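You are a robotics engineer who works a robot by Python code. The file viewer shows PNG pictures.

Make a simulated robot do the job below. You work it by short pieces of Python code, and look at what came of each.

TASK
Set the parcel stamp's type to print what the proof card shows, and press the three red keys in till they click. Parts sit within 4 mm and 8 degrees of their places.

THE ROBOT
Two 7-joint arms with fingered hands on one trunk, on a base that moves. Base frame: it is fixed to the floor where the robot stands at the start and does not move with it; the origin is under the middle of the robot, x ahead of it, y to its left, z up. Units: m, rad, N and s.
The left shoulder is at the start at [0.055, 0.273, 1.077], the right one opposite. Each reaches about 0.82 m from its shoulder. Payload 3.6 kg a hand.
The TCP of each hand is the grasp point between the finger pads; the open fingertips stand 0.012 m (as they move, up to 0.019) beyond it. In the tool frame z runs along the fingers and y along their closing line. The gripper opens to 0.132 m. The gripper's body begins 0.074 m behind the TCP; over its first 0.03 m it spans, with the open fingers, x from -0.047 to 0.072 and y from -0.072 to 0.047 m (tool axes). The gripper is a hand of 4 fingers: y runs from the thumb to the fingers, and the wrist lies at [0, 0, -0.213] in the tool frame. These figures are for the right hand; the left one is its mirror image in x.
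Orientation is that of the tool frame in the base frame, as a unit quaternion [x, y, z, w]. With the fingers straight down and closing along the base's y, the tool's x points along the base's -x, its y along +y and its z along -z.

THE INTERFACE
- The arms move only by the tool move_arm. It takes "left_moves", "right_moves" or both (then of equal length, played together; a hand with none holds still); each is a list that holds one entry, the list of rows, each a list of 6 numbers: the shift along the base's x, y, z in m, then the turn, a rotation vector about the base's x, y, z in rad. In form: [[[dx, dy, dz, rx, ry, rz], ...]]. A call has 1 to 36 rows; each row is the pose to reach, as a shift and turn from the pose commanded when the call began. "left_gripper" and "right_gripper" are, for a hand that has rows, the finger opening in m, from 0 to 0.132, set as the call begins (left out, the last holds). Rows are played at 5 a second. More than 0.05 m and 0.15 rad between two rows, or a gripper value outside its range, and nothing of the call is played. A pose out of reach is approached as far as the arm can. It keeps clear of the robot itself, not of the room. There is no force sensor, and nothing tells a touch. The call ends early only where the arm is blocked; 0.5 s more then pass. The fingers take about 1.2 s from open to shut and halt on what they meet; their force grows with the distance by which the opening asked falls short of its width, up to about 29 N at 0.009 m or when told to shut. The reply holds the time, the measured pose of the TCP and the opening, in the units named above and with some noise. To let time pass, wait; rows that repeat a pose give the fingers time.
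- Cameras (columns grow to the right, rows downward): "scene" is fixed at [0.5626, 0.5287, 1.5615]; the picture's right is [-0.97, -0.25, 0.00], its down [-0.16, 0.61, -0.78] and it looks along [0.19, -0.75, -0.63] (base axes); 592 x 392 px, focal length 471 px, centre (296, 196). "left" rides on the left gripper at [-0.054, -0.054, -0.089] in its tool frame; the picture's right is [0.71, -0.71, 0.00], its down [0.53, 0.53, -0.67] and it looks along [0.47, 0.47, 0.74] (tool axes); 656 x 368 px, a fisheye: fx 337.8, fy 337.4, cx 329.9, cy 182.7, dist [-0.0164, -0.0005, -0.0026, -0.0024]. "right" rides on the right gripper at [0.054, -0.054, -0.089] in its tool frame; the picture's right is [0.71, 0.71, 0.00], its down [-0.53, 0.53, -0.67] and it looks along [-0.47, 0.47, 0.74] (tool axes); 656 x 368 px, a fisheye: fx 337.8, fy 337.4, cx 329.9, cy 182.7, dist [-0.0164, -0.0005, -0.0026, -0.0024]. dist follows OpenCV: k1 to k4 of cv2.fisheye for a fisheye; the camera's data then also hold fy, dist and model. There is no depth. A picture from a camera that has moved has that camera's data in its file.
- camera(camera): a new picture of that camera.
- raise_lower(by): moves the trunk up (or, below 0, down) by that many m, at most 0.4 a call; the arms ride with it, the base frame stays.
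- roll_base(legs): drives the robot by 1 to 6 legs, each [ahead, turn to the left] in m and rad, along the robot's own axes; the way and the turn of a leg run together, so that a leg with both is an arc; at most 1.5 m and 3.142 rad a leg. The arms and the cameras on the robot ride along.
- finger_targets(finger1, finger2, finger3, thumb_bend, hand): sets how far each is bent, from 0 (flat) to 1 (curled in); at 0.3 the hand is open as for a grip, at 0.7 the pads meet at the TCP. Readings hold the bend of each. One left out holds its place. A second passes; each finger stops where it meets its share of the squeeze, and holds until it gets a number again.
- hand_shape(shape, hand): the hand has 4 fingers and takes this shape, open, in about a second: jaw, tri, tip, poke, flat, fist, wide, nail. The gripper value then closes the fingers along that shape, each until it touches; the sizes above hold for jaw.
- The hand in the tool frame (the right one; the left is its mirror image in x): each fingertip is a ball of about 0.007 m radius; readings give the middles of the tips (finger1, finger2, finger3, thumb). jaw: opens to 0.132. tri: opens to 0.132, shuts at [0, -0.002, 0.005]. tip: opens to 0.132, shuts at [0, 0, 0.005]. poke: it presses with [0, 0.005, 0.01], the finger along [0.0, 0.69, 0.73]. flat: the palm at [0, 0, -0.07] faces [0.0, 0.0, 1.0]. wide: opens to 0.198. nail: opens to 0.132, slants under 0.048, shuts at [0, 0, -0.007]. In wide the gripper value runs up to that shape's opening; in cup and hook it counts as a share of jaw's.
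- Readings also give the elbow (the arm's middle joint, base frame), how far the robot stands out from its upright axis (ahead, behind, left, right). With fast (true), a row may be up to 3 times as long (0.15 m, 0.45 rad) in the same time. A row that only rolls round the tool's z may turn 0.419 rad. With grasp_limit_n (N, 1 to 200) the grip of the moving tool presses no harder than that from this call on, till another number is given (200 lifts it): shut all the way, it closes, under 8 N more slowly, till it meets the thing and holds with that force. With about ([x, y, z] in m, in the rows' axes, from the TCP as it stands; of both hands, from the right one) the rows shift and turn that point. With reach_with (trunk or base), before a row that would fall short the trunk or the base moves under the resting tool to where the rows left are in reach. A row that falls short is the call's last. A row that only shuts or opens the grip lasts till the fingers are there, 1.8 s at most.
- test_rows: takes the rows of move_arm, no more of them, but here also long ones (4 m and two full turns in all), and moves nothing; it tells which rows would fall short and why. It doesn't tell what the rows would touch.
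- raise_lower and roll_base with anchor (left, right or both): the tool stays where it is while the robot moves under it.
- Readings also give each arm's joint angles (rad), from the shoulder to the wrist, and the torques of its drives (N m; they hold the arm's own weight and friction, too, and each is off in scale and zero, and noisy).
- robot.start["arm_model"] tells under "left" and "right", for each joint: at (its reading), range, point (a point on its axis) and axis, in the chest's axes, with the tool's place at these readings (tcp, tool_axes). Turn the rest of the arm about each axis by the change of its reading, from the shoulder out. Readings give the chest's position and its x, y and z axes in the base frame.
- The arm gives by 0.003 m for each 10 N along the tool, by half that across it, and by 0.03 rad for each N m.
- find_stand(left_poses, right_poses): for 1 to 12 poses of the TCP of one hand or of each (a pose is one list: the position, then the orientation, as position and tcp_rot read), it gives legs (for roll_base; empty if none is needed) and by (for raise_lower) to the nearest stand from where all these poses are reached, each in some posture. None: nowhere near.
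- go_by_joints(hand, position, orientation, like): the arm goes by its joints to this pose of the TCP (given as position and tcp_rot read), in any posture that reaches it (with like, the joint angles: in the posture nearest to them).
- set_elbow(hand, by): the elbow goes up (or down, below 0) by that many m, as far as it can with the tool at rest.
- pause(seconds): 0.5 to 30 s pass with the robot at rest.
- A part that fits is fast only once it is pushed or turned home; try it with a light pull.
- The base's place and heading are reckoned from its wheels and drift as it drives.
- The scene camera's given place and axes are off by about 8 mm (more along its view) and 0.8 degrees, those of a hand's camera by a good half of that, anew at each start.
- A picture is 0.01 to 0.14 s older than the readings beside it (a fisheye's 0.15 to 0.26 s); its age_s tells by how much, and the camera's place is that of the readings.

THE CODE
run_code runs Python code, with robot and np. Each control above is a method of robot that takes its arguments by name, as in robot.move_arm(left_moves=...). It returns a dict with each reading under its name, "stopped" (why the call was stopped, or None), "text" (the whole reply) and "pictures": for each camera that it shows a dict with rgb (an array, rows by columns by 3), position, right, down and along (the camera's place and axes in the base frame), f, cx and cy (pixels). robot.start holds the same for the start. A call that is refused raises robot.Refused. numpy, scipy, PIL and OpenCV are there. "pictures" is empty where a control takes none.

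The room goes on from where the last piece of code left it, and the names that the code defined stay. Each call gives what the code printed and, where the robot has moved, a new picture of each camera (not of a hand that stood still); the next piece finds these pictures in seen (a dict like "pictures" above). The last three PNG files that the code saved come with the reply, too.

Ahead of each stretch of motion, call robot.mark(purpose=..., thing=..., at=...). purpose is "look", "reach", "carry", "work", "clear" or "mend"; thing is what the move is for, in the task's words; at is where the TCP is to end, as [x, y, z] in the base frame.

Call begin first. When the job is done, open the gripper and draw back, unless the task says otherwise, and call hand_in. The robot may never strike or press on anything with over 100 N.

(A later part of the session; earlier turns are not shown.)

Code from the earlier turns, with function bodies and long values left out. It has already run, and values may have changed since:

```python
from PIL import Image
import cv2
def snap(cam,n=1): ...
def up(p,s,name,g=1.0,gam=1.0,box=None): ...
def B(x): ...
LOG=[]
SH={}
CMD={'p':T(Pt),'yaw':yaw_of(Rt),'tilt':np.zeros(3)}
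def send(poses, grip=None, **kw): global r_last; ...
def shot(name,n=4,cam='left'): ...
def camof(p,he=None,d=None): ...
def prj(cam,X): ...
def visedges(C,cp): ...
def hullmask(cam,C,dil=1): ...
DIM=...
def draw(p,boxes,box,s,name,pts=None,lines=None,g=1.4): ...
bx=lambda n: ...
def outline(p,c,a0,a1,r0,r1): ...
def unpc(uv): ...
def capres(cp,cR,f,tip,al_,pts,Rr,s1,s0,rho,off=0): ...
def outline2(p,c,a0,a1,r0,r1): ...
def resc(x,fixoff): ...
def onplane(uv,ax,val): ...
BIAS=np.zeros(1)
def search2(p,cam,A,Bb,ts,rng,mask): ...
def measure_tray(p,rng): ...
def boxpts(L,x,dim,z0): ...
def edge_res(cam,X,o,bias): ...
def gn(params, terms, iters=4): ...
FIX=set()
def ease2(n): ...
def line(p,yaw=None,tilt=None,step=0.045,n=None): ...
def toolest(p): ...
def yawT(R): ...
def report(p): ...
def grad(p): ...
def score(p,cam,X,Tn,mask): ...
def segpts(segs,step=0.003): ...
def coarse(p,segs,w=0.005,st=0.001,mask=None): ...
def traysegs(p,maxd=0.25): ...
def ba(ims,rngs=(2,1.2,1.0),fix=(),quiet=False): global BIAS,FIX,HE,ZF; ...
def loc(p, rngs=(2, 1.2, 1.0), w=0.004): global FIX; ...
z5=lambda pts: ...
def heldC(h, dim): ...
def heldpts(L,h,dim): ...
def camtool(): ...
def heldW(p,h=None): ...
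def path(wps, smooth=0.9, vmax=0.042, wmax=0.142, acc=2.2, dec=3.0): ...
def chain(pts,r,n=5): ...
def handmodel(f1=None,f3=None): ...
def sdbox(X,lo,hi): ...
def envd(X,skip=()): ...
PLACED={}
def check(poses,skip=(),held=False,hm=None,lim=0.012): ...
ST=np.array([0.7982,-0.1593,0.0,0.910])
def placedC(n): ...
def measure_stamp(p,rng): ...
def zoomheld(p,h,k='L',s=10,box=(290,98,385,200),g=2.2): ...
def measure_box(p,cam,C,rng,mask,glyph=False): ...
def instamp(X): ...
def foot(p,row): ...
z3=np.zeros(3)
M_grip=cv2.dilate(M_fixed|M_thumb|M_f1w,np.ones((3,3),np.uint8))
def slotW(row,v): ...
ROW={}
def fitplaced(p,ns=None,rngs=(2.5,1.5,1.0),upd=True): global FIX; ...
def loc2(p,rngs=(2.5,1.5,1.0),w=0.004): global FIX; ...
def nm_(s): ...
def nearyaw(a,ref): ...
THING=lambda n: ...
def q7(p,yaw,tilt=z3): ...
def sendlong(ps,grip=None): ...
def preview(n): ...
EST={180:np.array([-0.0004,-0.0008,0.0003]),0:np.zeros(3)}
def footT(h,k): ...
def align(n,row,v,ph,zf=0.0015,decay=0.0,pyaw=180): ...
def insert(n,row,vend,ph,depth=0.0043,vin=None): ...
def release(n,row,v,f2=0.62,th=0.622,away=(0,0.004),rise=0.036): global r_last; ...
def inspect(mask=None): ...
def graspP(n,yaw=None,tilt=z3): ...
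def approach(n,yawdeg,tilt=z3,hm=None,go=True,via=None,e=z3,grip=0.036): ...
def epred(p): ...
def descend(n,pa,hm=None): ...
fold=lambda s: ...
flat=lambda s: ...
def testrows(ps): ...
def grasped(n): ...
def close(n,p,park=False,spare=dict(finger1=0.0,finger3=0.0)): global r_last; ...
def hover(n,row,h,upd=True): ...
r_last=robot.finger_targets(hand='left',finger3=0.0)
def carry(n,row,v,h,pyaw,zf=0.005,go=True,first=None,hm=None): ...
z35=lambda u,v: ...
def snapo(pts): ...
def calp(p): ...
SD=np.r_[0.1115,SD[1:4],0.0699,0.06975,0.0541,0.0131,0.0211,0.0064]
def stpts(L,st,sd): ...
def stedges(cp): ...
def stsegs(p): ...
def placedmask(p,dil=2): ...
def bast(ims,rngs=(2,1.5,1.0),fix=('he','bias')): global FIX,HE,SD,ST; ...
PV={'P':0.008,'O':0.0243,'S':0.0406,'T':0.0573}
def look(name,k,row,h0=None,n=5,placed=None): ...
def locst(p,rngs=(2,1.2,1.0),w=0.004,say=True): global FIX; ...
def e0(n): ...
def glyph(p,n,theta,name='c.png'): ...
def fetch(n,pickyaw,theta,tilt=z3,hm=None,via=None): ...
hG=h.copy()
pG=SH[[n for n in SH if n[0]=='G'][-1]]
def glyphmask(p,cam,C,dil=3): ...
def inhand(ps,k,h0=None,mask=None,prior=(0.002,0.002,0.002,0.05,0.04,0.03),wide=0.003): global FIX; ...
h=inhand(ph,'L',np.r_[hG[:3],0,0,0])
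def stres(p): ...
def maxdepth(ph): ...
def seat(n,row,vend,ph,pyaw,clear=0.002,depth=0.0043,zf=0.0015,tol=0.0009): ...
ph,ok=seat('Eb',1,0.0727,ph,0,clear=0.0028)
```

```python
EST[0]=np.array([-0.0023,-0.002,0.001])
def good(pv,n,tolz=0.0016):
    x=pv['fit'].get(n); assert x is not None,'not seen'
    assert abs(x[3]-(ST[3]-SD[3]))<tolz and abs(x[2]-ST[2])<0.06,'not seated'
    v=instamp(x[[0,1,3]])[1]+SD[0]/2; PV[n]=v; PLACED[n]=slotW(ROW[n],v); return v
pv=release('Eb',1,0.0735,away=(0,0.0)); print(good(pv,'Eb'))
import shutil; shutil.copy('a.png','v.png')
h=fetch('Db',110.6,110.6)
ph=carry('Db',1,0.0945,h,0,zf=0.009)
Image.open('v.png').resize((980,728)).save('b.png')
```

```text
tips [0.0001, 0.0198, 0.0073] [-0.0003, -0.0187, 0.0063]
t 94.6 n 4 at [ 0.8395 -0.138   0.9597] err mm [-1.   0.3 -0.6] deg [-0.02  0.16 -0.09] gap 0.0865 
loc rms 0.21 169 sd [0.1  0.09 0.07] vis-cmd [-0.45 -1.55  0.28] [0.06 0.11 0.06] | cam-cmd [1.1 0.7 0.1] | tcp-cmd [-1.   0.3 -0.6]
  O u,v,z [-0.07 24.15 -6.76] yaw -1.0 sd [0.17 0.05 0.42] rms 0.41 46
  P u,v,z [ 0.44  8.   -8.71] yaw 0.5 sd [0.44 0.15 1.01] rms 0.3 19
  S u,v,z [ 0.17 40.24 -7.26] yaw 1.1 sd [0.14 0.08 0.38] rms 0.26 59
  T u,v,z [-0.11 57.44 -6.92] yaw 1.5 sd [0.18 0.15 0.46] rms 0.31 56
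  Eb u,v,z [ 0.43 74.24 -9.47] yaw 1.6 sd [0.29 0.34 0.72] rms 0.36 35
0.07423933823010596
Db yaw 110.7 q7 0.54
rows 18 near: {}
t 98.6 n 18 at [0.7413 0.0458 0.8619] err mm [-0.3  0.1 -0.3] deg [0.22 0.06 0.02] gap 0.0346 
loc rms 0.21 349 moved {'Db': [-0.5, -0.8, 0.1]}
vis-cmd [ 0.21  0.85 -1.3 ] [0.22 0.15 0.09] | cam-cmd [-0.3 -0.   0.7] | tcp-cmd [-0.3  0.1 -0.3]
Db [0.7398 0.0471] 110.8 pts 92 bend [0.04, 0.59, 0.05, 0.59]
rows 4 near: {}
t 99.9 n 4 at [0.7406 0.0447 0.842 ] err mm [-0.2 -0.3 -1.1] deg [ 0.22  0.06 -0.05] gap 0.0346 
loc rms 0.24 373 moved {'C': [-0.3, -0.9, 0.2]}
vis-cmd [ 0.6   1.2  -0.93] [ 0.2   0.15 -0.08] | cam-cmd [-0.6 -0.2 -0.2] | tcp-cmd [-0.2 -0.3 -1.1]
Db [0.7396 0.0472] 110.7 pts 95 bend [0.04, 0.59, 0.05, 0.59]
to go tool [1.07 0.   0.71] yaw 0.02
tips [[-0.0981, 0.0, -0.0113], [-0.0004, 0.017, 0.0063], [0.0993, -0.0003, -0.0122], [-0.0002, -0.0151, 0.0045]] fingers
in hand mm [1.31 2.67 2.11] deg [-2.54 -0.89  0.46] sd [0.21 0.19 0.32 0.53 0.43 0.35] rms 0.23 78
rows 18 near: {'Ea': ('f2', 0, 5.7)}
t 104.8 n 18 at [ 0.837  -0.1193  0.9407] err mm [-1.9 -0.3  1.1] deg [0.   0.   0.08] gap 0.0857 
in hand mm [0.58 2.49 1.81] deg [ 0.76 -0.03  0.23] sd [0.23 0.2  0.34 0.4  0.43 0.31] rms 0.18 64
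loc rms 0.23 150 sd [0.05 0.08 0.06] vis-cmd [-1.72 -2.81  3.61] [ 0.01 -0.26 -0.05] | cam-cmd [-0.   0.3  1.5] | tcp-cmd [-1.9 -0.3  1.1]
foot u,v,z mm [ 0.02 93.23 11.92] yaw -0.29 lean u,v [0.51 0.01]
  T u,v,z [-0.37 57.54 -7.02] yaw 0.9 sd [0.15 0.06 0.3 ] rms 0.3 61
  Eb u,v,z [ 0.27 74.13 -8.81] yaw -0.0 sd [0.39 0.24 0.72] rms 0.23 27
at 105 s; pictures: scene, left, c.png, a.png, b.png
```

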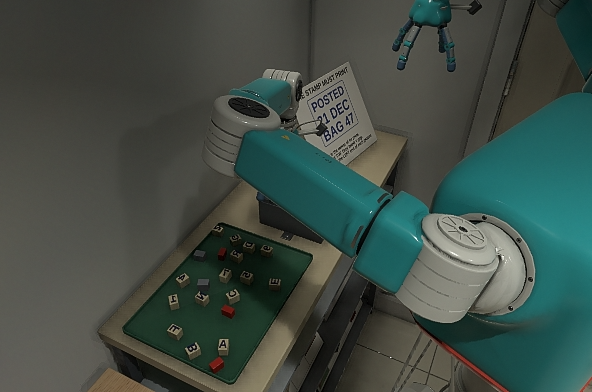

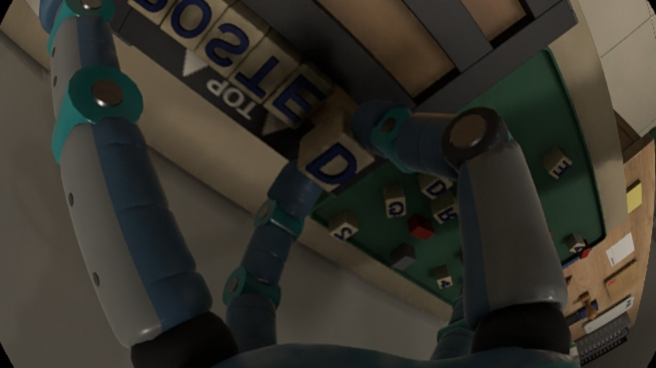

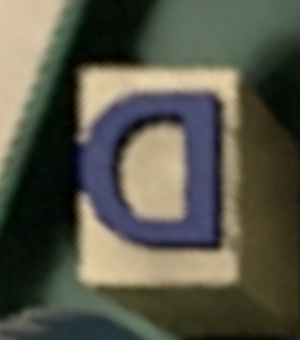

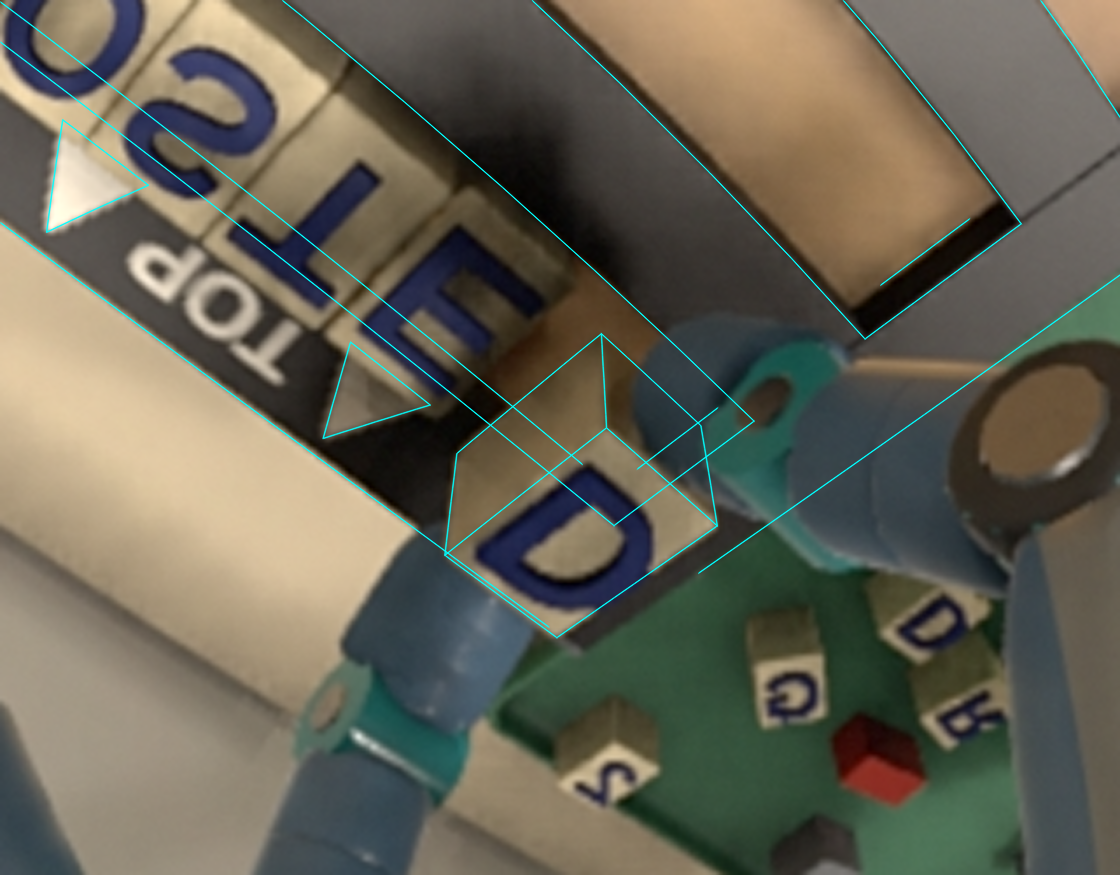

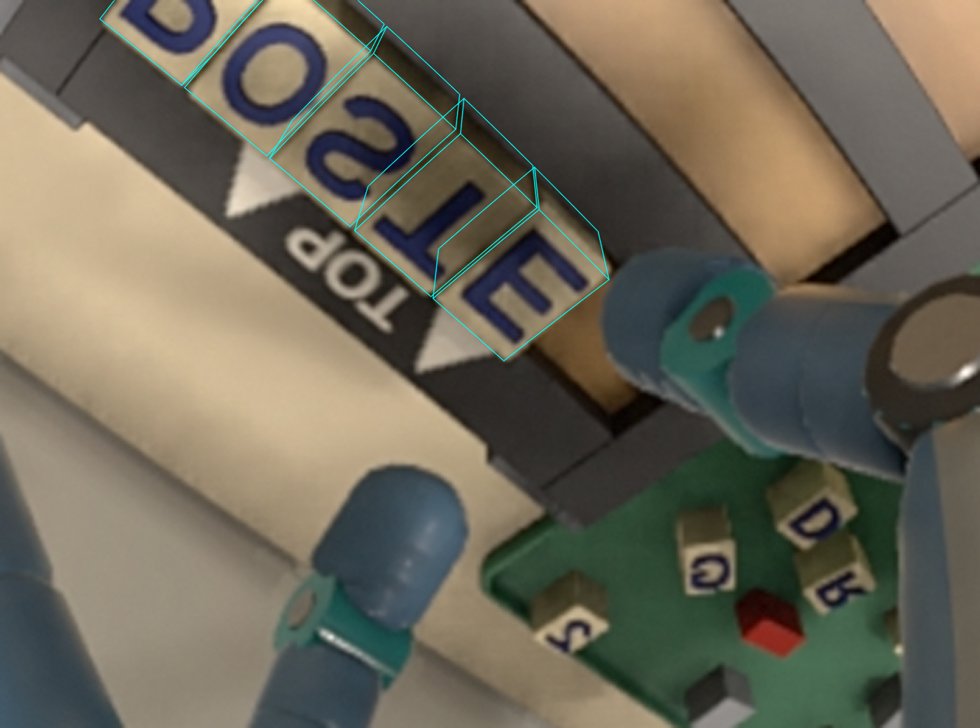

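```python
def insert(n,row,vend,ph,depth=0.0043,vin=None):
    f=ph['f']; c=CMD['p'].copy(); y=CMD['yaw']; tl=CMD['tilt']; y2=y-ph['yw']*0.7
    a=c+np.array([0,f[1] if vin is None else vin,-depth])-f; b=c+np.array([0,vend,-depth])-f; d=a-c
    ps=[(c+d*[1,1,0.0],y2,tl),(c+d*[1,1,0.4],y2,tl),(c+d*[1,1,0.9],y2,tl),(a+(b-a)*0.5,y2,tl),(a+(b-a)*0.92,y2,tl),(b,y2,tl)]
    if abs(f[0])<0.0003: ps=ps[1:]
    send(ps); return hover(n,row,ph['h'])
ph,ok=seat('Db',1,0.0881,ph,0,clear=0.0045)
if ok:
    pv=release('Db',1,0.089,away=(0,0.0)); print(good(pv,'Db'))
```

```text
t 105.8 n 3 at [ 0.8396 -0.121   0.9284] err mm [ 0.5 -1.1 -1.6] deg [ 0.    0.   -0.12] gap 0.0857 
in hand mm [0.95 2.74 2.28] deg [-0.03 -0.95  0.62] sd [0.26 0.25 0.43 0.57 0.61 0.37] rms 0.2 44
loc rms 0.25 133 sd [0.04 0.06 0.05] vis-cmd [-1.12 -3.31  1.16] [ 0.   -0.24 -0.24] | cam-cmd [ 1.3 -0.6  0.7] | tcp-cmd [ 0.5 -1.1 -1.6]
foot u,v,z mm [ 1.26 91.95 -0.64] yaw -0.58 lean u,v [-0.26  0.94]
  T u,v,z [-0.56 57.4  -6.56] yaw 1.2 sd [0.14 0.07 0.27] rms 0.31 63
  Eb u,v,z [-0.06 73.66 -7.86] yaw 0.8 sd [0.49 0.25 0.81] rms 0.23 31
t 106.6 n 3 at [ 0.8366 -0.1196  0.9314] err mm [-1.2 -0.3 -0.7] deg [ 0.07  0.09 -0.21] gap 0.0857 
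in hand mm [1.05 2.89 2.48] deg [ 0.1  -0.37  0.62] sd [0.26 0.24 0.41 0.57 0.57 0.36] rms 0.19 52
loc rms 0.25 135 sd [0.04 0.06 0.05] vis-cmd [-0.16 -2.57 -0.4 ] [-0.08 -0.16 -0.32] | cam-cmd [1.7 0.8 0. ] | tcp-cmd [-1.2 -0.3 -0.7]
foot u,v,z mm [ 1.03 93.61 -0.27] yaw -0.07 lean u,v [-0.05  0.45]
  T u,v,z [-0.57 57.37 -6.48] yaw 0.8 sd [0.14 0.06 0.27] rms 0.4 66
  Eb u,v,z [-0.16 73.59 -7.74] yaw 1.0 sd [0.39 0.2  0.65] rms 0.22 32
t 107.3 n 3 at [ 0.8365 -0.1192  0.9322] err mm [-0.3  1.1 -1.7] deg [ 0.07  0.09 -0.28] gap 0.0857 
in hand mm [0.91 2.76 2.26] deg [ 0.33 -0.26  0.41] sd [0.25 0.22 0.38 0.51 0.55 0.34] rms 0.21 58
loc rms 0.26 131 sd [0.05 0.06 0.05] vis-cmd [-0.69 -1.36 -0.9 ] [-0.03 -0.21 -0.4 ] | cam-cmd [0.7 0.7 0.4] | tcp-cmd [-0.3  1.1 -1.7]
foot u,v,z mm [-0.71 93.72  1.22] yaw 0.12 lean u,v [0.12 0.29]
  T u,v,z [-0.56 57.44 -6.43] yaw 1.1 sd [0.14 0.06 0.28] rms 0.32 63
  Eb u,v,z [-0.2  73.56 -7.69] yaw 0.9 sd [0.29 0.16 0.48] rms 0.14 37
depth 4.3
t 109.0 n 6 at [ 0.8368 -0.1248  0.9269] err mm [-0.7  1.  -1.5] deg [ 0.07  0.09 -0.19] gap 0.0856 
in hand mm [1.4  3.57 0.58] deg [ 5.   -0.19  1.22] sd [0.24 0.19 0.35 0.41 0.61 0.39] rms 0.2 48
loc rms 0.31 139 sd [0.04 0.05 0.05] vis-cmd [-1.49 -1.19 -0.27] [-0.13 -0.09 -0.29] | cam-cmd [-0.4  1.2 -1. ] | tcp-cmd [-0.7  1.  -1.5]
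foot u,v,z mm [-1.43 88.75 -1.93] yaw -0.69 lean u,v [4.9  0.31]
  S u,v,z [-0.62 40.62 -6.4 ] yaw 0.1 sd [0.12 0.03 0.21] rms 0.22 58
  T u,v,z [-0.17 56.62 -7.14] yaw 0.4 sd [0.17 0.09 0.3 ] rms 0.21 53
  Eb u,v,z [ 0.06 73.91 -7.59] yaw -0.4 sd [0.22 0.14 0.38] rms 0.15 32
CHECK
at 109 s; pictures: scene, left, a.png
```

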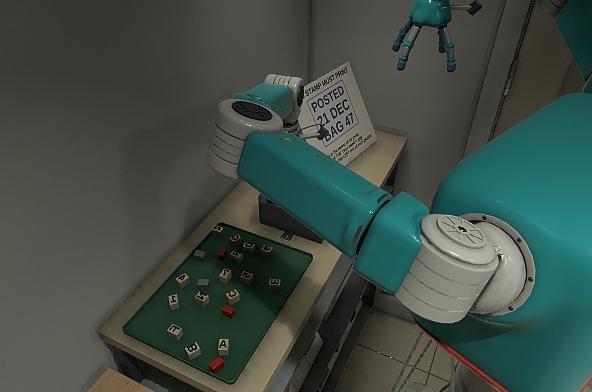

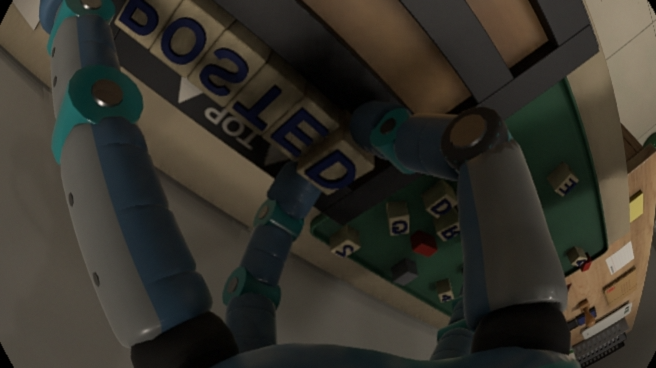

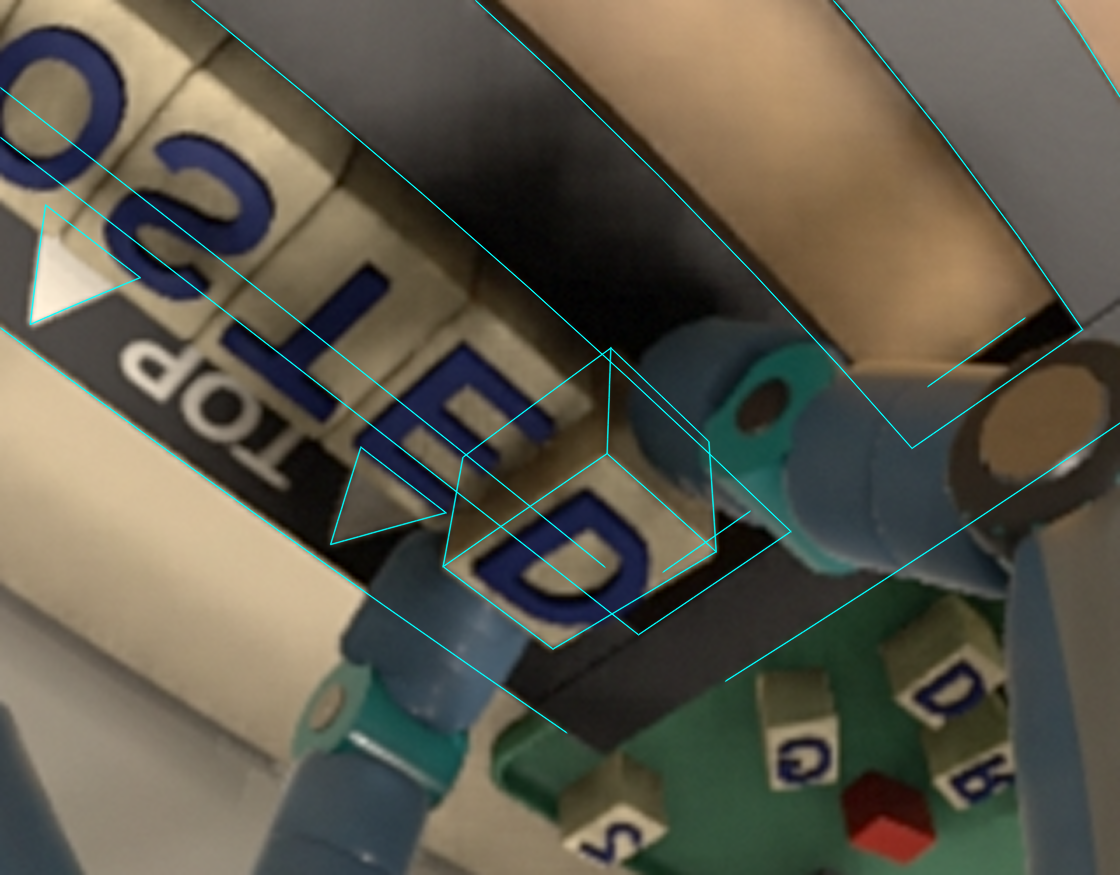

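```python
c=CMD['p'].copy(); y=CMD['yaw']
robot.mark(purpose='mend',thing='letter D',at=[float(x) for x in B(c+[0.0013,0.001,0])])
send([(c+[0.0002,0.0005,0.0022],y,z3),(c+[0.0012,0.0012,0.0026],y,z3),(c+[0.0013,0.0012,0.0026],y,z3)])
ph=hover('Db',1,ph['h']); Image.fromarray(zoomheld(ph,ph['h'],s=8)).save('b.png'); print(r_last['left_fingertips'])
```

```text
t 110.0 n 3 at [ 0.8394 -0.1259  0.9307] err mm [ 0.7 -1.2 -0.3] deg [ 0.07  0.09 -0.19] gap 0.0862 
in hand mm [ 1.68  1.46 -0.39] deg [ 0.58 -0.28  1.67] sd [0.24 0.2  0.36 0.63 0.65 0.48] rms 0.24 42
loc rms 0.26 132 sd [0.04 0.06 0.05] vis-cmd [-1.5  -1.92  0.12] [-0.13 -0.18 -0.34] | cam-cmd [ 1.8 -0.3  0.1] | tcp-cmd [ 0.7 -1.2 -0.3]
foot u,v,z mm [-0.9  89.46  1.97] yaw -1.16 lean u,v [0.4  0.41]
  S u,v,z [-0.8  40.66 -6.46] yaw -0.0 sd [0.12 0.03 0.22] rms 0.26 62
  T u,v,z [-0.51 56.68 -7.14] yaw 0.5 sd [0.15 0.08 0.28] rms 0.24 58
  Eb u,v,z [ 0.14 74.06 -8.21] yaw -0.3 sd [0.19 0.14 0.35] rms 0.16 34
[[-0.0981, 0.0, -0.0113], [0.0002, 0.017, 0.0047], [0.0993, -0.0003, -0.0122], [-0.0001, -0.0161, 0.0071]]
at 110 s; pictures: scene, left, a.png, b.png
```

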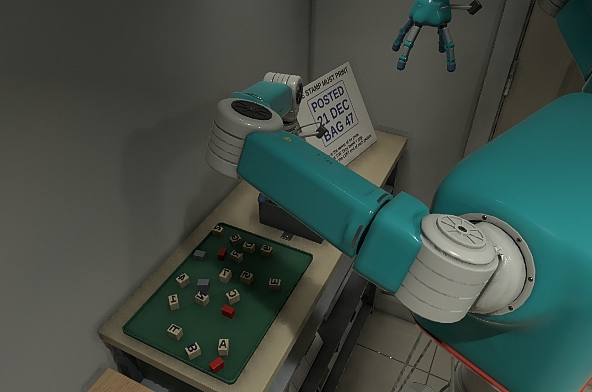

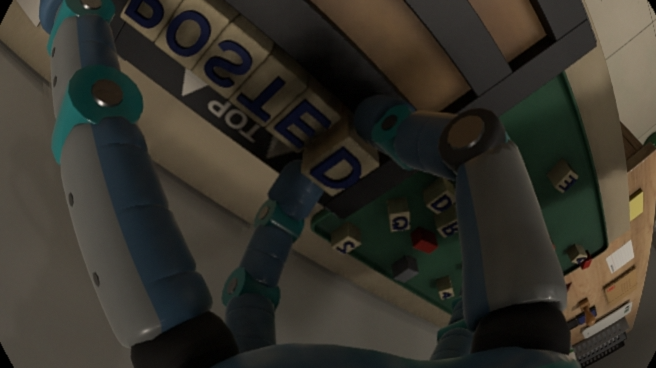

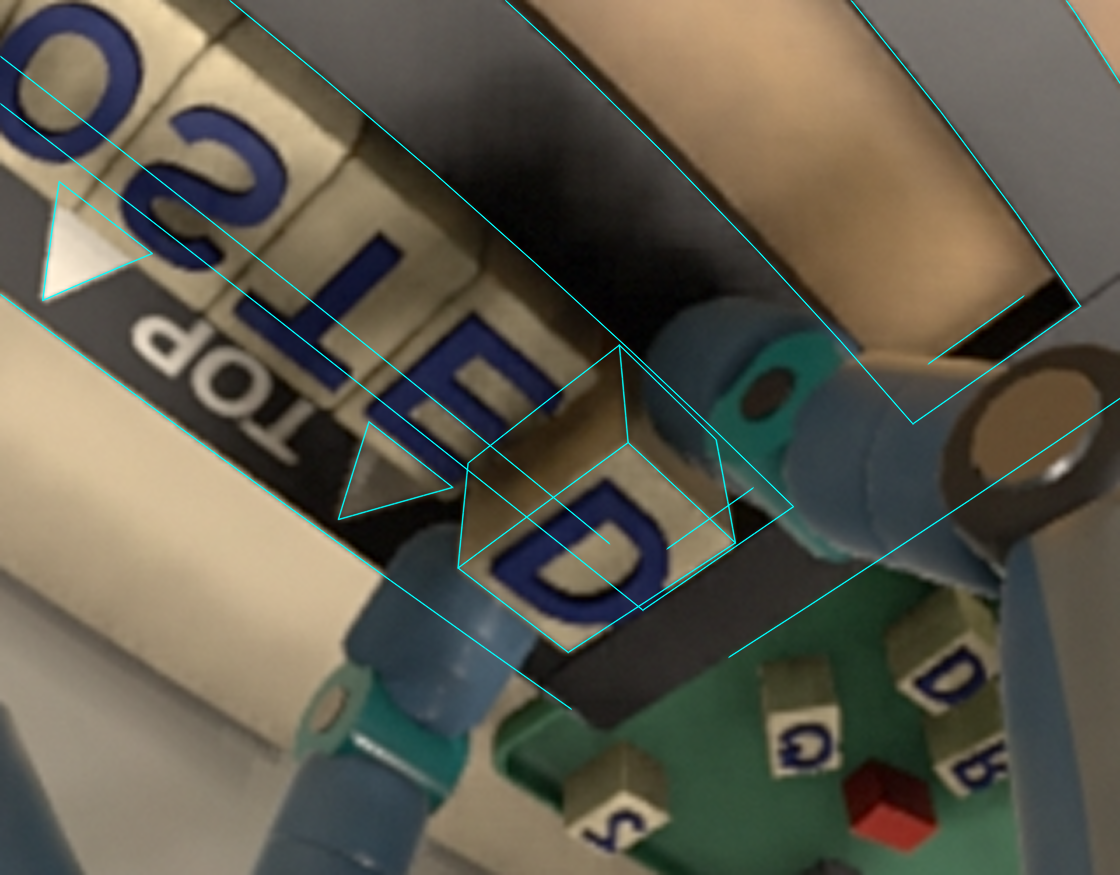

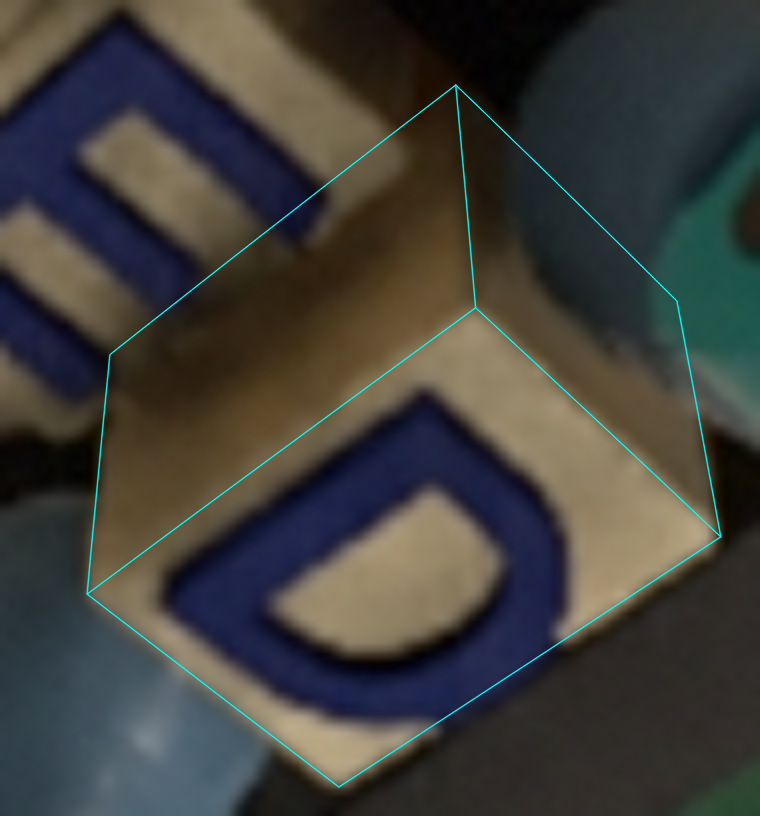

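```python
def insert(n,row,vend,ph,depth=0.0043,vin=None):
    f=ph['f']; c=CMD['p'].copy(); y=CMD['yaw']; tl=CMD['tilt']; y2=y-ph['yw']*0.7; v0=f[1] if vin is None else vin
    s=-1 if f[0]<0 else 1; P_=lambda u,v,z:(c+np.array([u,v,z])-f,y2,tl)
    ps=[P_(s*0.0003,v0,0.0003),P_(-s*0.0002,v0,-0.0009),P_(-s*0.0008,v0,-min(depth,0.0018)),P_(-s*0.0001,v0+(vend-v0)*0.5,-depth),P_(0,v0+(vend-v0)*0.92,-depth),P_(0,vend,-depth)]
    send(ps); return hover(n,row,ph['h'])
robot.mark(purpose='carry',thing='letter D',at=[float(x) for x in B(CMD['p']+[0.001,-0.001,-0.004])])
ph=insert('Db',1,0.0882,ph,0.0022,vin=0.090); Image.fromarray(zoomheld(ph,ph['h'],s=8)).save('b.png'); print(r_last['left_fingertips'])
```

```text
t 111.5 n 6 at [ 0.8399 -0.1258  0.9269] err mm [0.3 0.2 0.1] deg [-0.02  0.16  0.05] gap 0.0852 
in hand mm [ 2.92  4.49 -2.11] deg [ 7.62 -2.07  0.41] sd [0.19 0.15 0.27 0.34 0.62 0.39] rms 0.24 56
loc rms 0.35 140 sd [0.04 0.05 0.05] vis-cmd [-0.4  -1.51  0.46] [ 0.02 -0.01 -0.02] | cam-cmd [ 0.2 -0.3 -0.3] | tcp-cmd [0.3 0.2 0.1]
foot u,v,z mm [ 1.92 89.42  0.02] yaw 1.09 lean u,v [7.53 2.24]
  S u,v,z [-0.55 40.59 -6.79] yaw 0.4 sd [0.11 0.03 0.2 ] rms 0.28 59
  T u,v,z [-0.37 56.65 -7.27] yaw 0.6 sd [0.13 0.09 0.26] rms 0.24 55
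  Eb u,v,z [-0.   74.02 -7.91] yaw -0.2 sd [0.18 0.14 0.34] rms 0.11 30
[[-0.0981, 0.0, -0.0113], [-0.0003, 0.018, 0.0059], [0.0993, -0.0003, -0.0122], [-0.0005, -0.0145, 0.0033]]
at 112 s; pictures: scene, left, a.png, b.png
```

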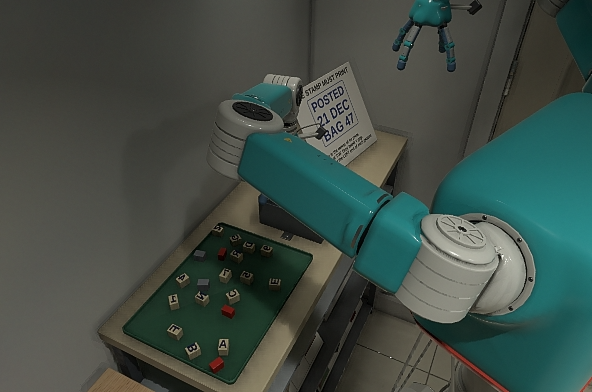

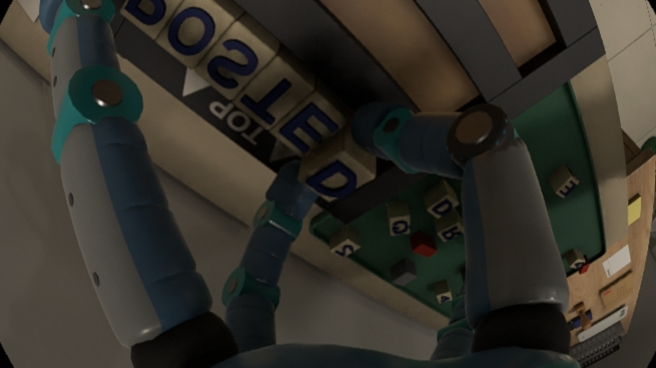

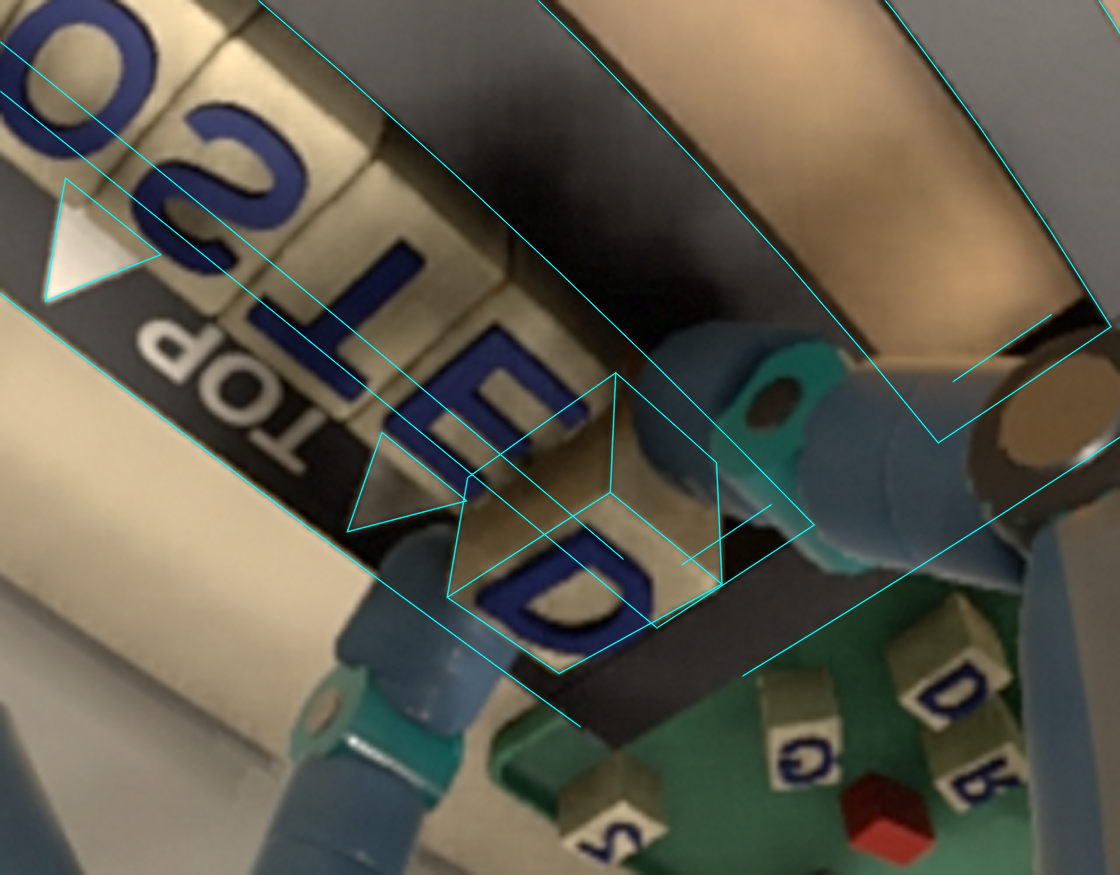

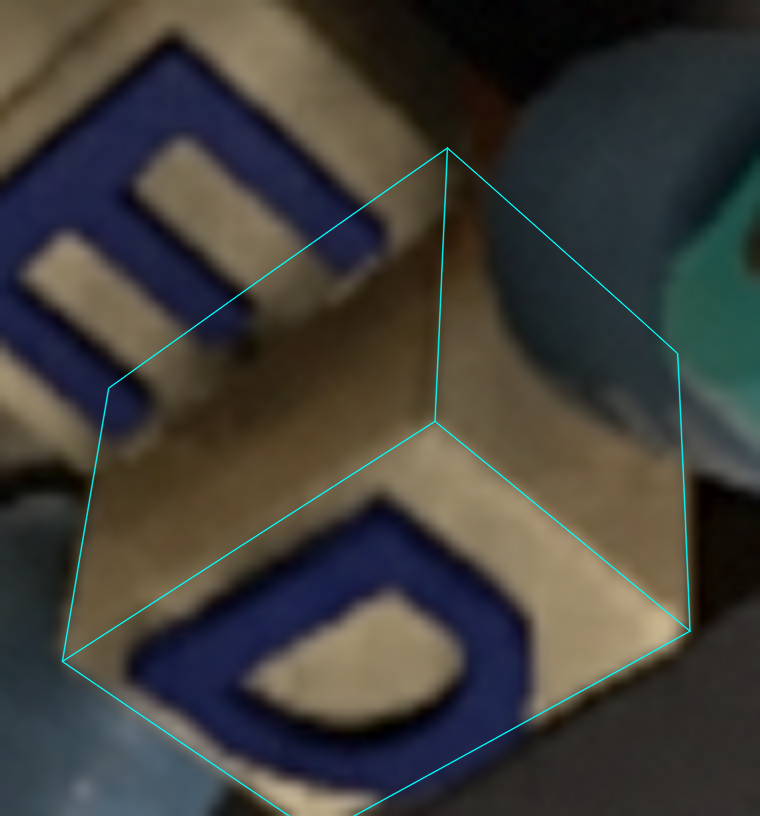

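```python
Hs=[n for n in SH if n[0]=='H'][-6:]; print(Hs)
p=snap('left',12); p['t0']=ph['t0']; p['d']=ph['d']
def z2(p,box=(285,85,400,215),s=7,g=3.0,lines=True):
    return draw(p,[],box,s,None,None,[s_ for s_ in stsegs(p)][:4] if lines else None,g)
Image.fromarray(np.concatenate([z2(p,lines=False),z2(p)],1)).save('a.png')
Image.fromarray(np.concatenate([z2(SH[n],s=5) for n in Hs[2:5]],1)).save('b.png')
pr=shot('RD',8,'right'); up(pr,10,'c.png',1.5,0.8,(380,175,490,265))
print(r_last['left_joint torques'],[l[0]['left_joint torques'] for l in LOG[-4:-1]])
```

```text
['H37', 'H38', 'H39', 'H40', 'H41', 'H42']
[16.68, 5.45, 5.35, -1.55, -0.17, -0.3, -0.14] [[17.32, 6.25, 5.37, -1.04, 0.06, -0.17, -0.18], [16.06, 4.59, 5.56, -0.91, 0.05, -0.43, -0.19], [16.96, 5.42, 5.55, -1.44, 0.1, -0.11, -0.23]]
at 112 s; pictures: a.png, b.png, c.png
```

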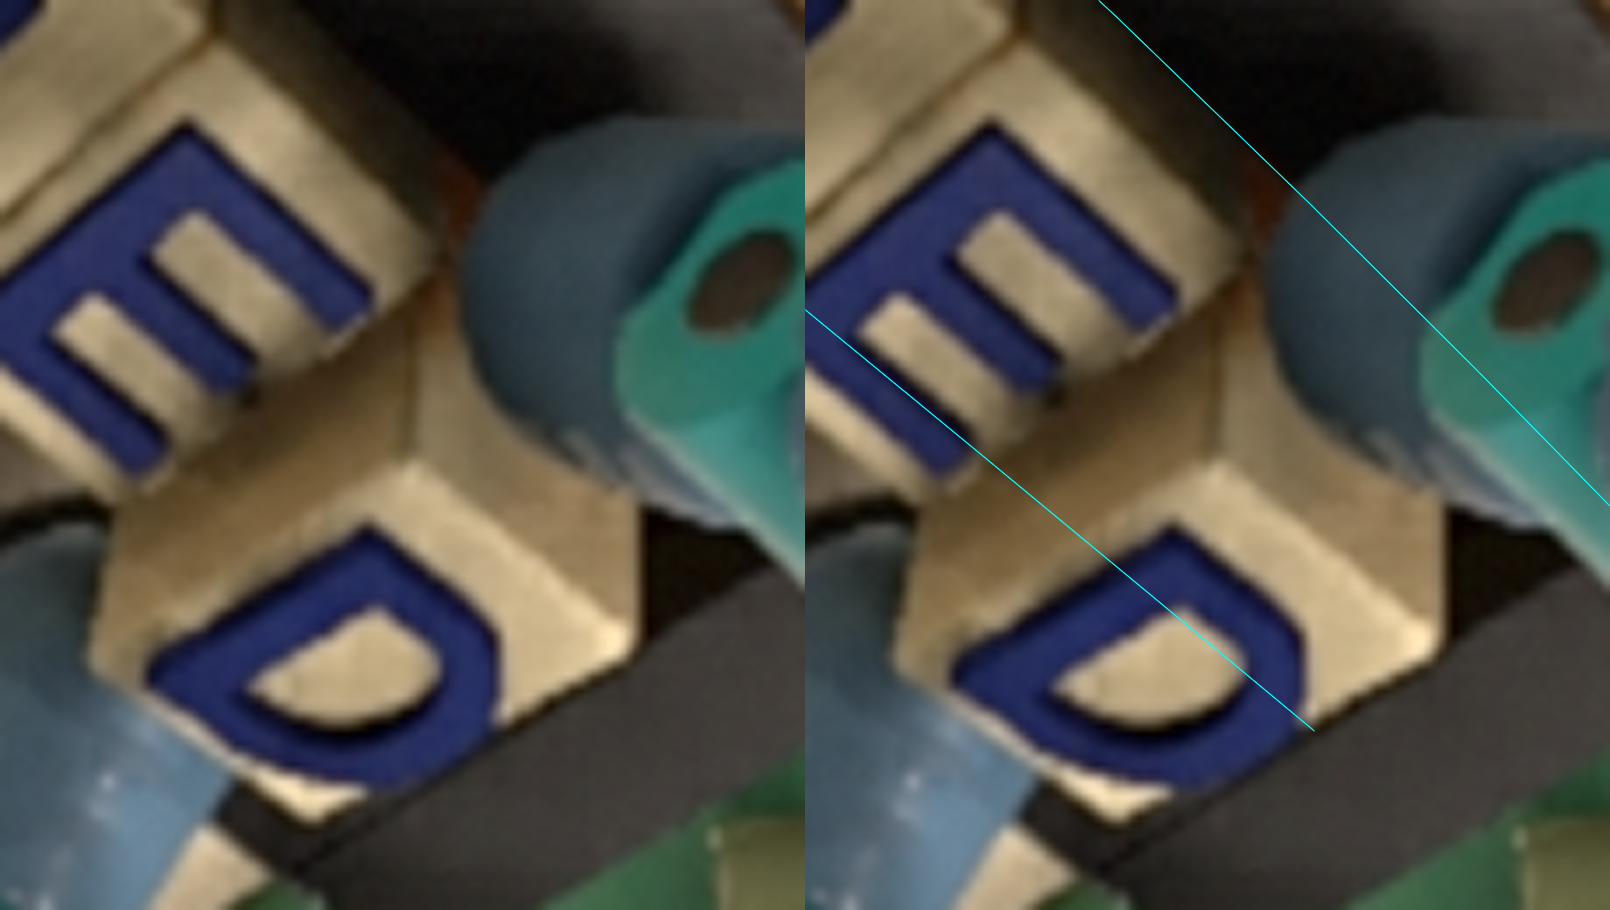

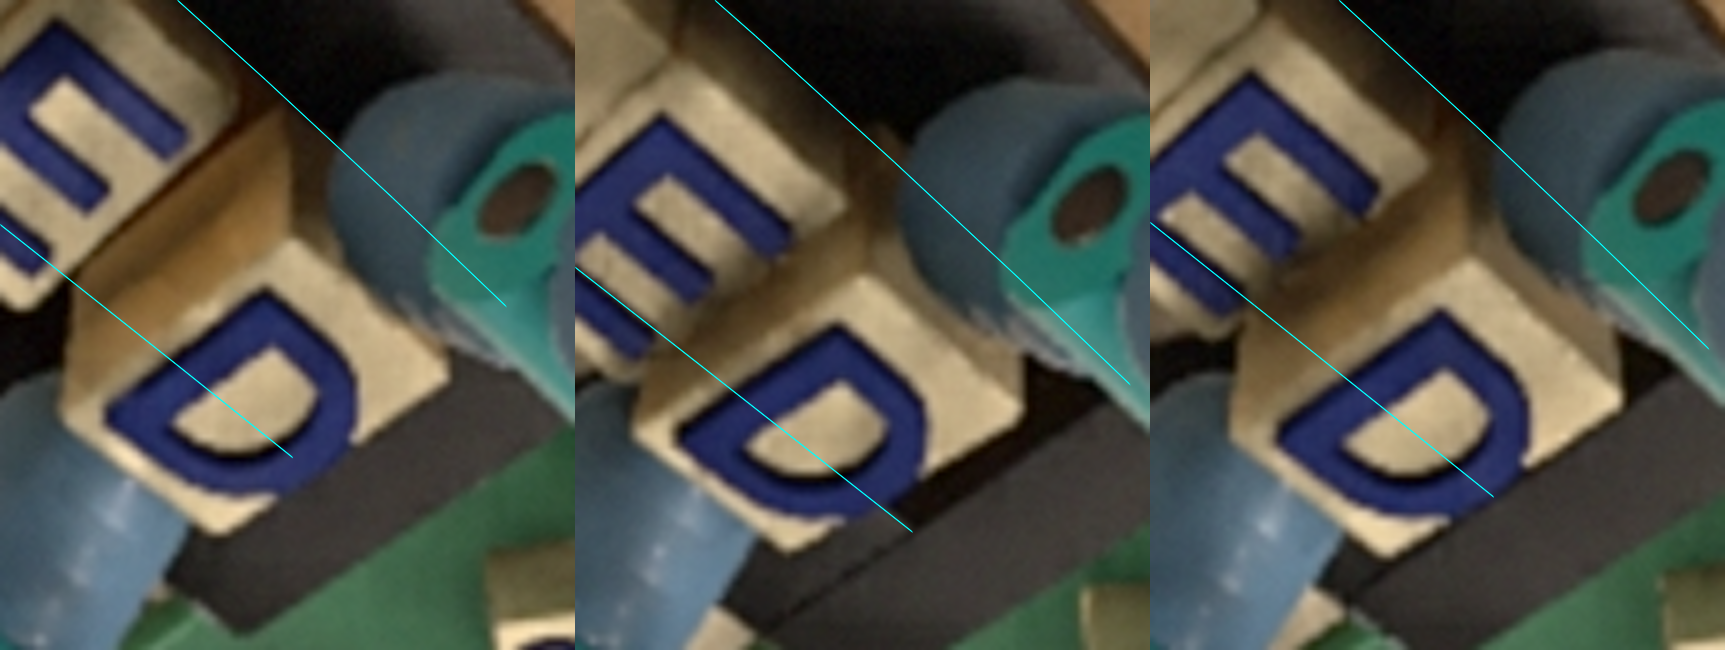

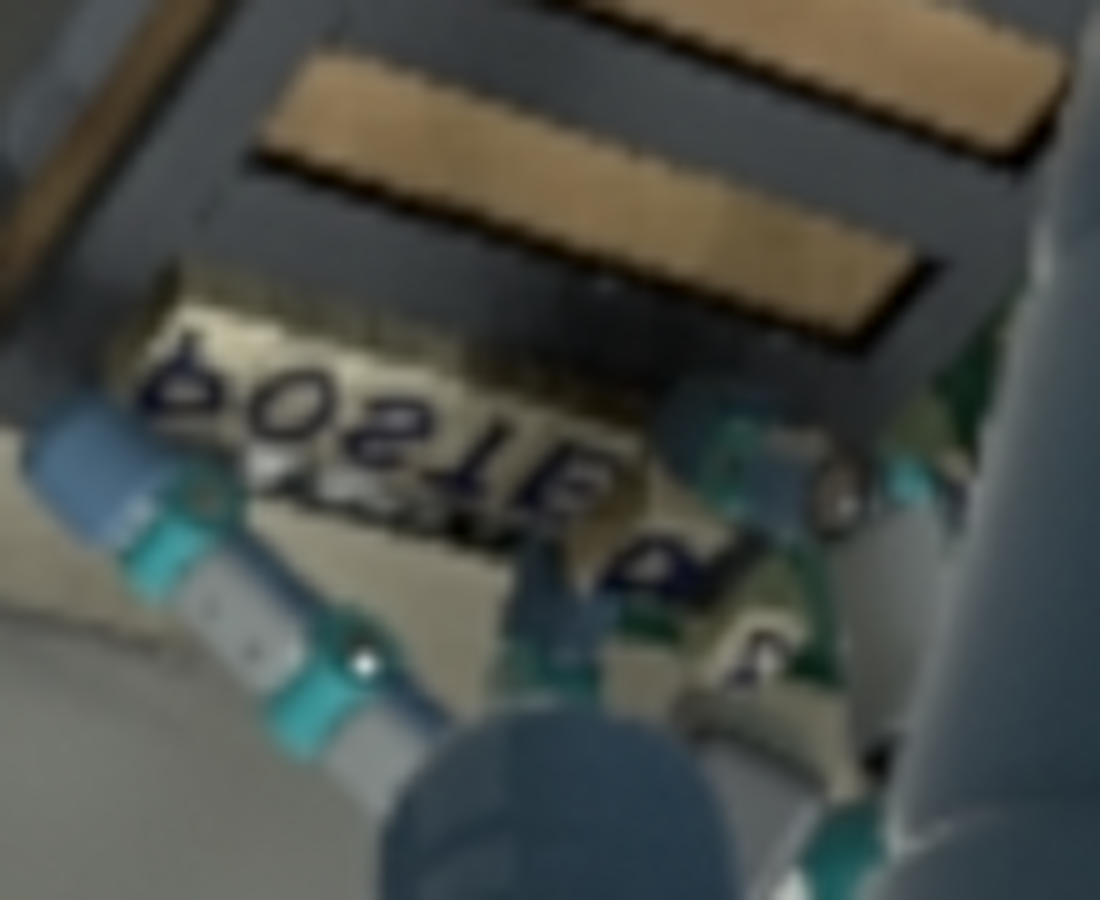

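```python
import inspect as _insp
ph=hover('Db',1,ph['h'])
print(ph['f'],ph['yw'],ph['ax'],ph['h'])
zoomheld(ph,None)
print(r_last['left_fingertips'], r_last['left_finger_gap'])
```

```text
in hand mm [ 2.97  4.53 -1.97] deg [ 7.92 -2.09  0.59] sd [0.19 0.15 0.28 0.35 0.63 0.39] rms 0.2 51
loc rms 0.34 141 sd [0.04 0.05 0.05] vis-cmd [-0.4  -1.51  0.46] [ 0.02 -0.01 -0.03] | cam-cmd [ 0.2 -0.3 -0.3] | tcp-cmd [0.3 0.2 0.1]
foot u,v,z mm [ 1.86 89.47 -0.1 ] yaw 0.9 lean u,v [7.83 2.25]
  S u,v,z [-0.56 40.59 -6.78] yaw 0.4 sd [0.11 0.03 0.2 ] rms 0.28 59
  T u,v,z [-0.37 56.67 -7.28] yaw 0.6 sd [0.13 0.09 0.26] rms 0.23 55
  Eb u,v,z [-0.04 74.   -7.84] yaw -0.3 sd [0.18 0.14 0.34] rms 0.11 30
[ 0.0019  0.0895 -0.0001] 0.015732240679695364 [0.1367 0.0393 0.9898] [ 0.003   0.0045 -0.002   0.1382 -0.0365  0.0103]
[[-0.0981, 0.0, -0.0113], [-0.0003, 0.018, 0.0059], [0.0993, -0.0003, -0.0122], [-0.0005, -0.0145, 0.0033]] 0.0852
at 112 s; pictures: a.png
```

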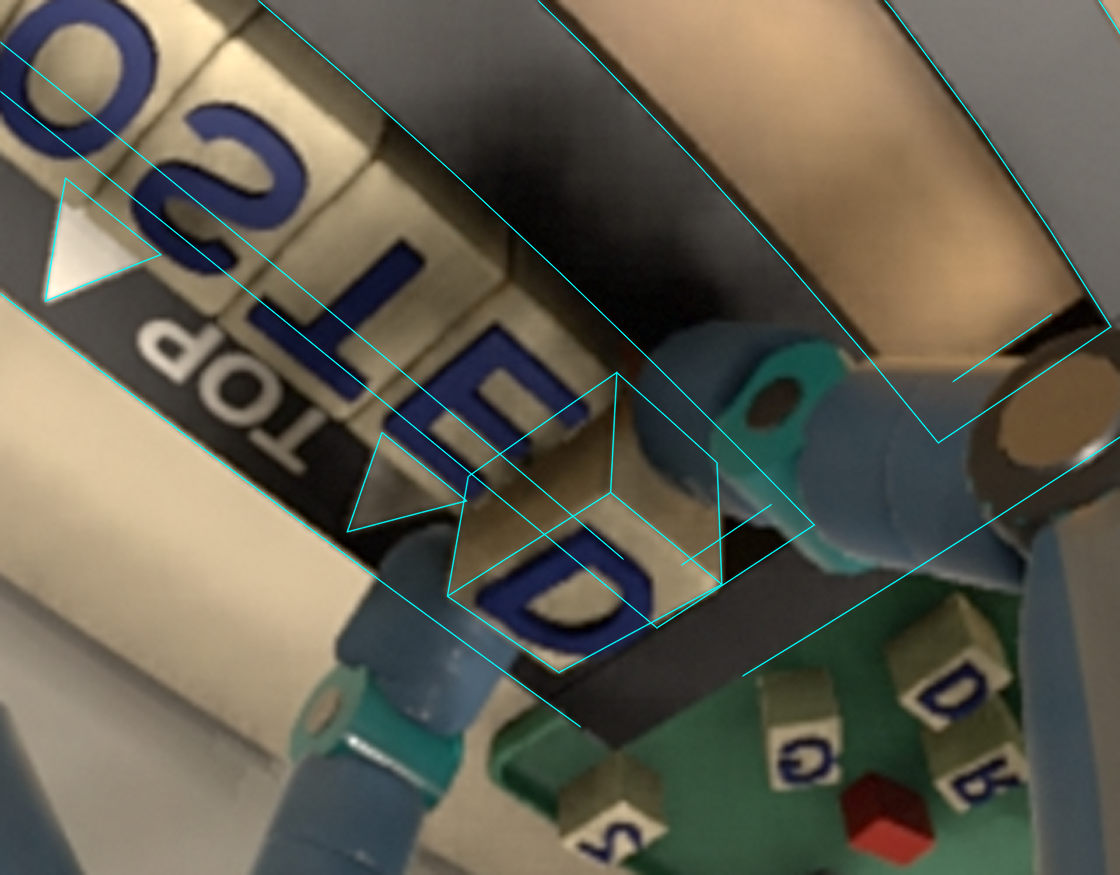

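```python
Image.fromarray(zoomheld(ph,None)).save('b.png')
```

```text
at 112 s; pictures: b.png
```

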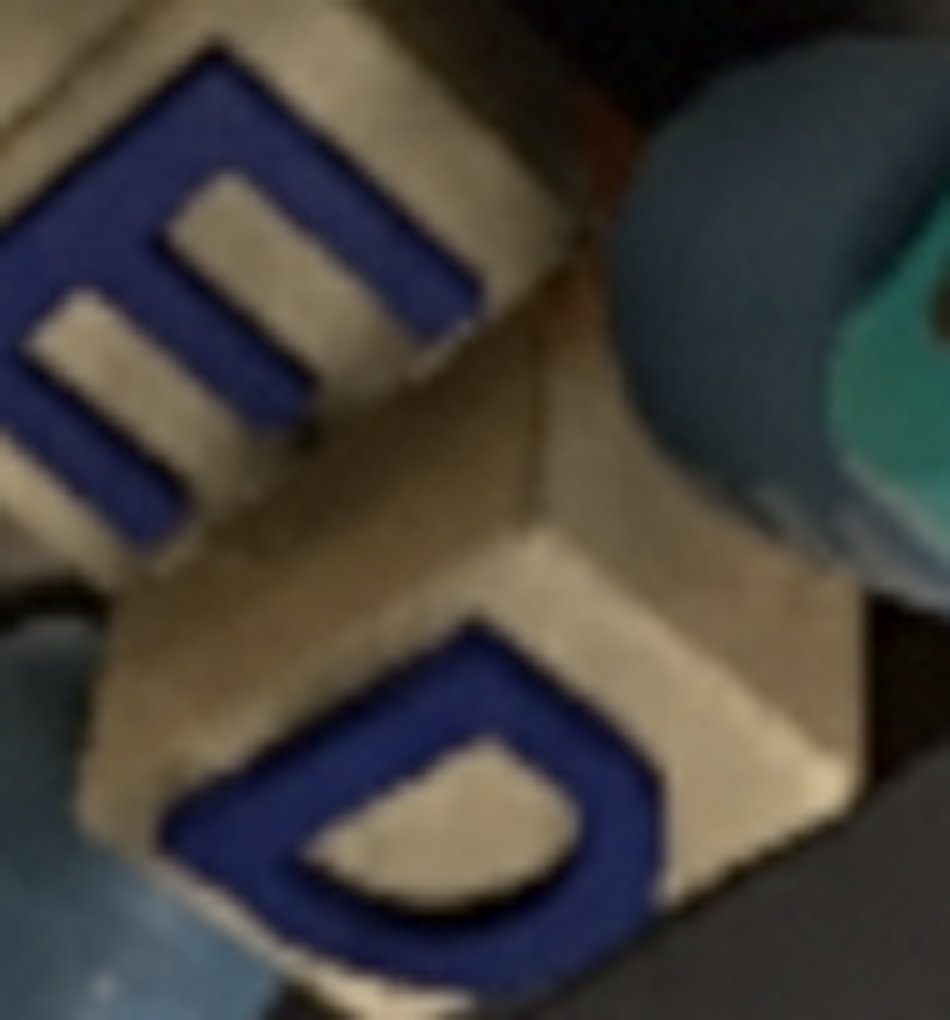

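```python
e=CMD['p']+[-0.001,0.0015,0.003]
robot.mark(purpose='mend',thing='letter D',at=[float(x) for x in B(e)])
send(line(e,n=3))
ph=hover('Db',1,ph['h']); print(r_last['left_fingertips'],maxdepth(ph))
Image.fromarray(zoomheld(ph,ph['h'])).save('b.png')
```

```text
t 112.2 n 3 at [ 0.8374 -0.1253  0.9294] err mm [-1.3 -0.9 -0.4] deg [0.07 0.09 0.05] gap 0.0852 
in hand mm [ 2.62  4.8  -2.29] deg [ 5.41 -0.36  0.44] sd [0.18 0.15 0.27 0.35 0.58 0.4 ] rms 0.21 61
loc rms 0.31 138 sd [0.04 0.05 0.05] vis-cmd [-0.12 -3.37 -1.02] [-0.03 -0.09 -0.09] | cam-cmd [ 1.  -0.4  0.6] | tcp-cmd [-1.3 -0.9 -0.4]
foot u,v,z mm [ 2.18 89.29  1.63] yaw 1.12 lean u,v [5.3  0.52]
  S u,v,z [-0.62 40.55 -6.72] yaw 0.4 sd [0.11 0.03 0.21] rms 0.26 60
  T u,v,z [-0.42 56.66 -7.24] yaw 0.8 sd [0.14 0.09 0.27] rms 0.25 55
  Eb u,v,z [-0.03 73.98 -7.81] yaw -0.3 sd [0.23 0.16 0.41] rms 0.12 31
[[-0.0981, 0.0, -0.0113], [-0.0005, 0.0188, 0.006], [0.0993, -0.0003, -0.0122], [-0.0001, -0.0139, 0.004]] 0.0009100159842242005
at 112 s; pictures: scene, left, a.png, b.png
```

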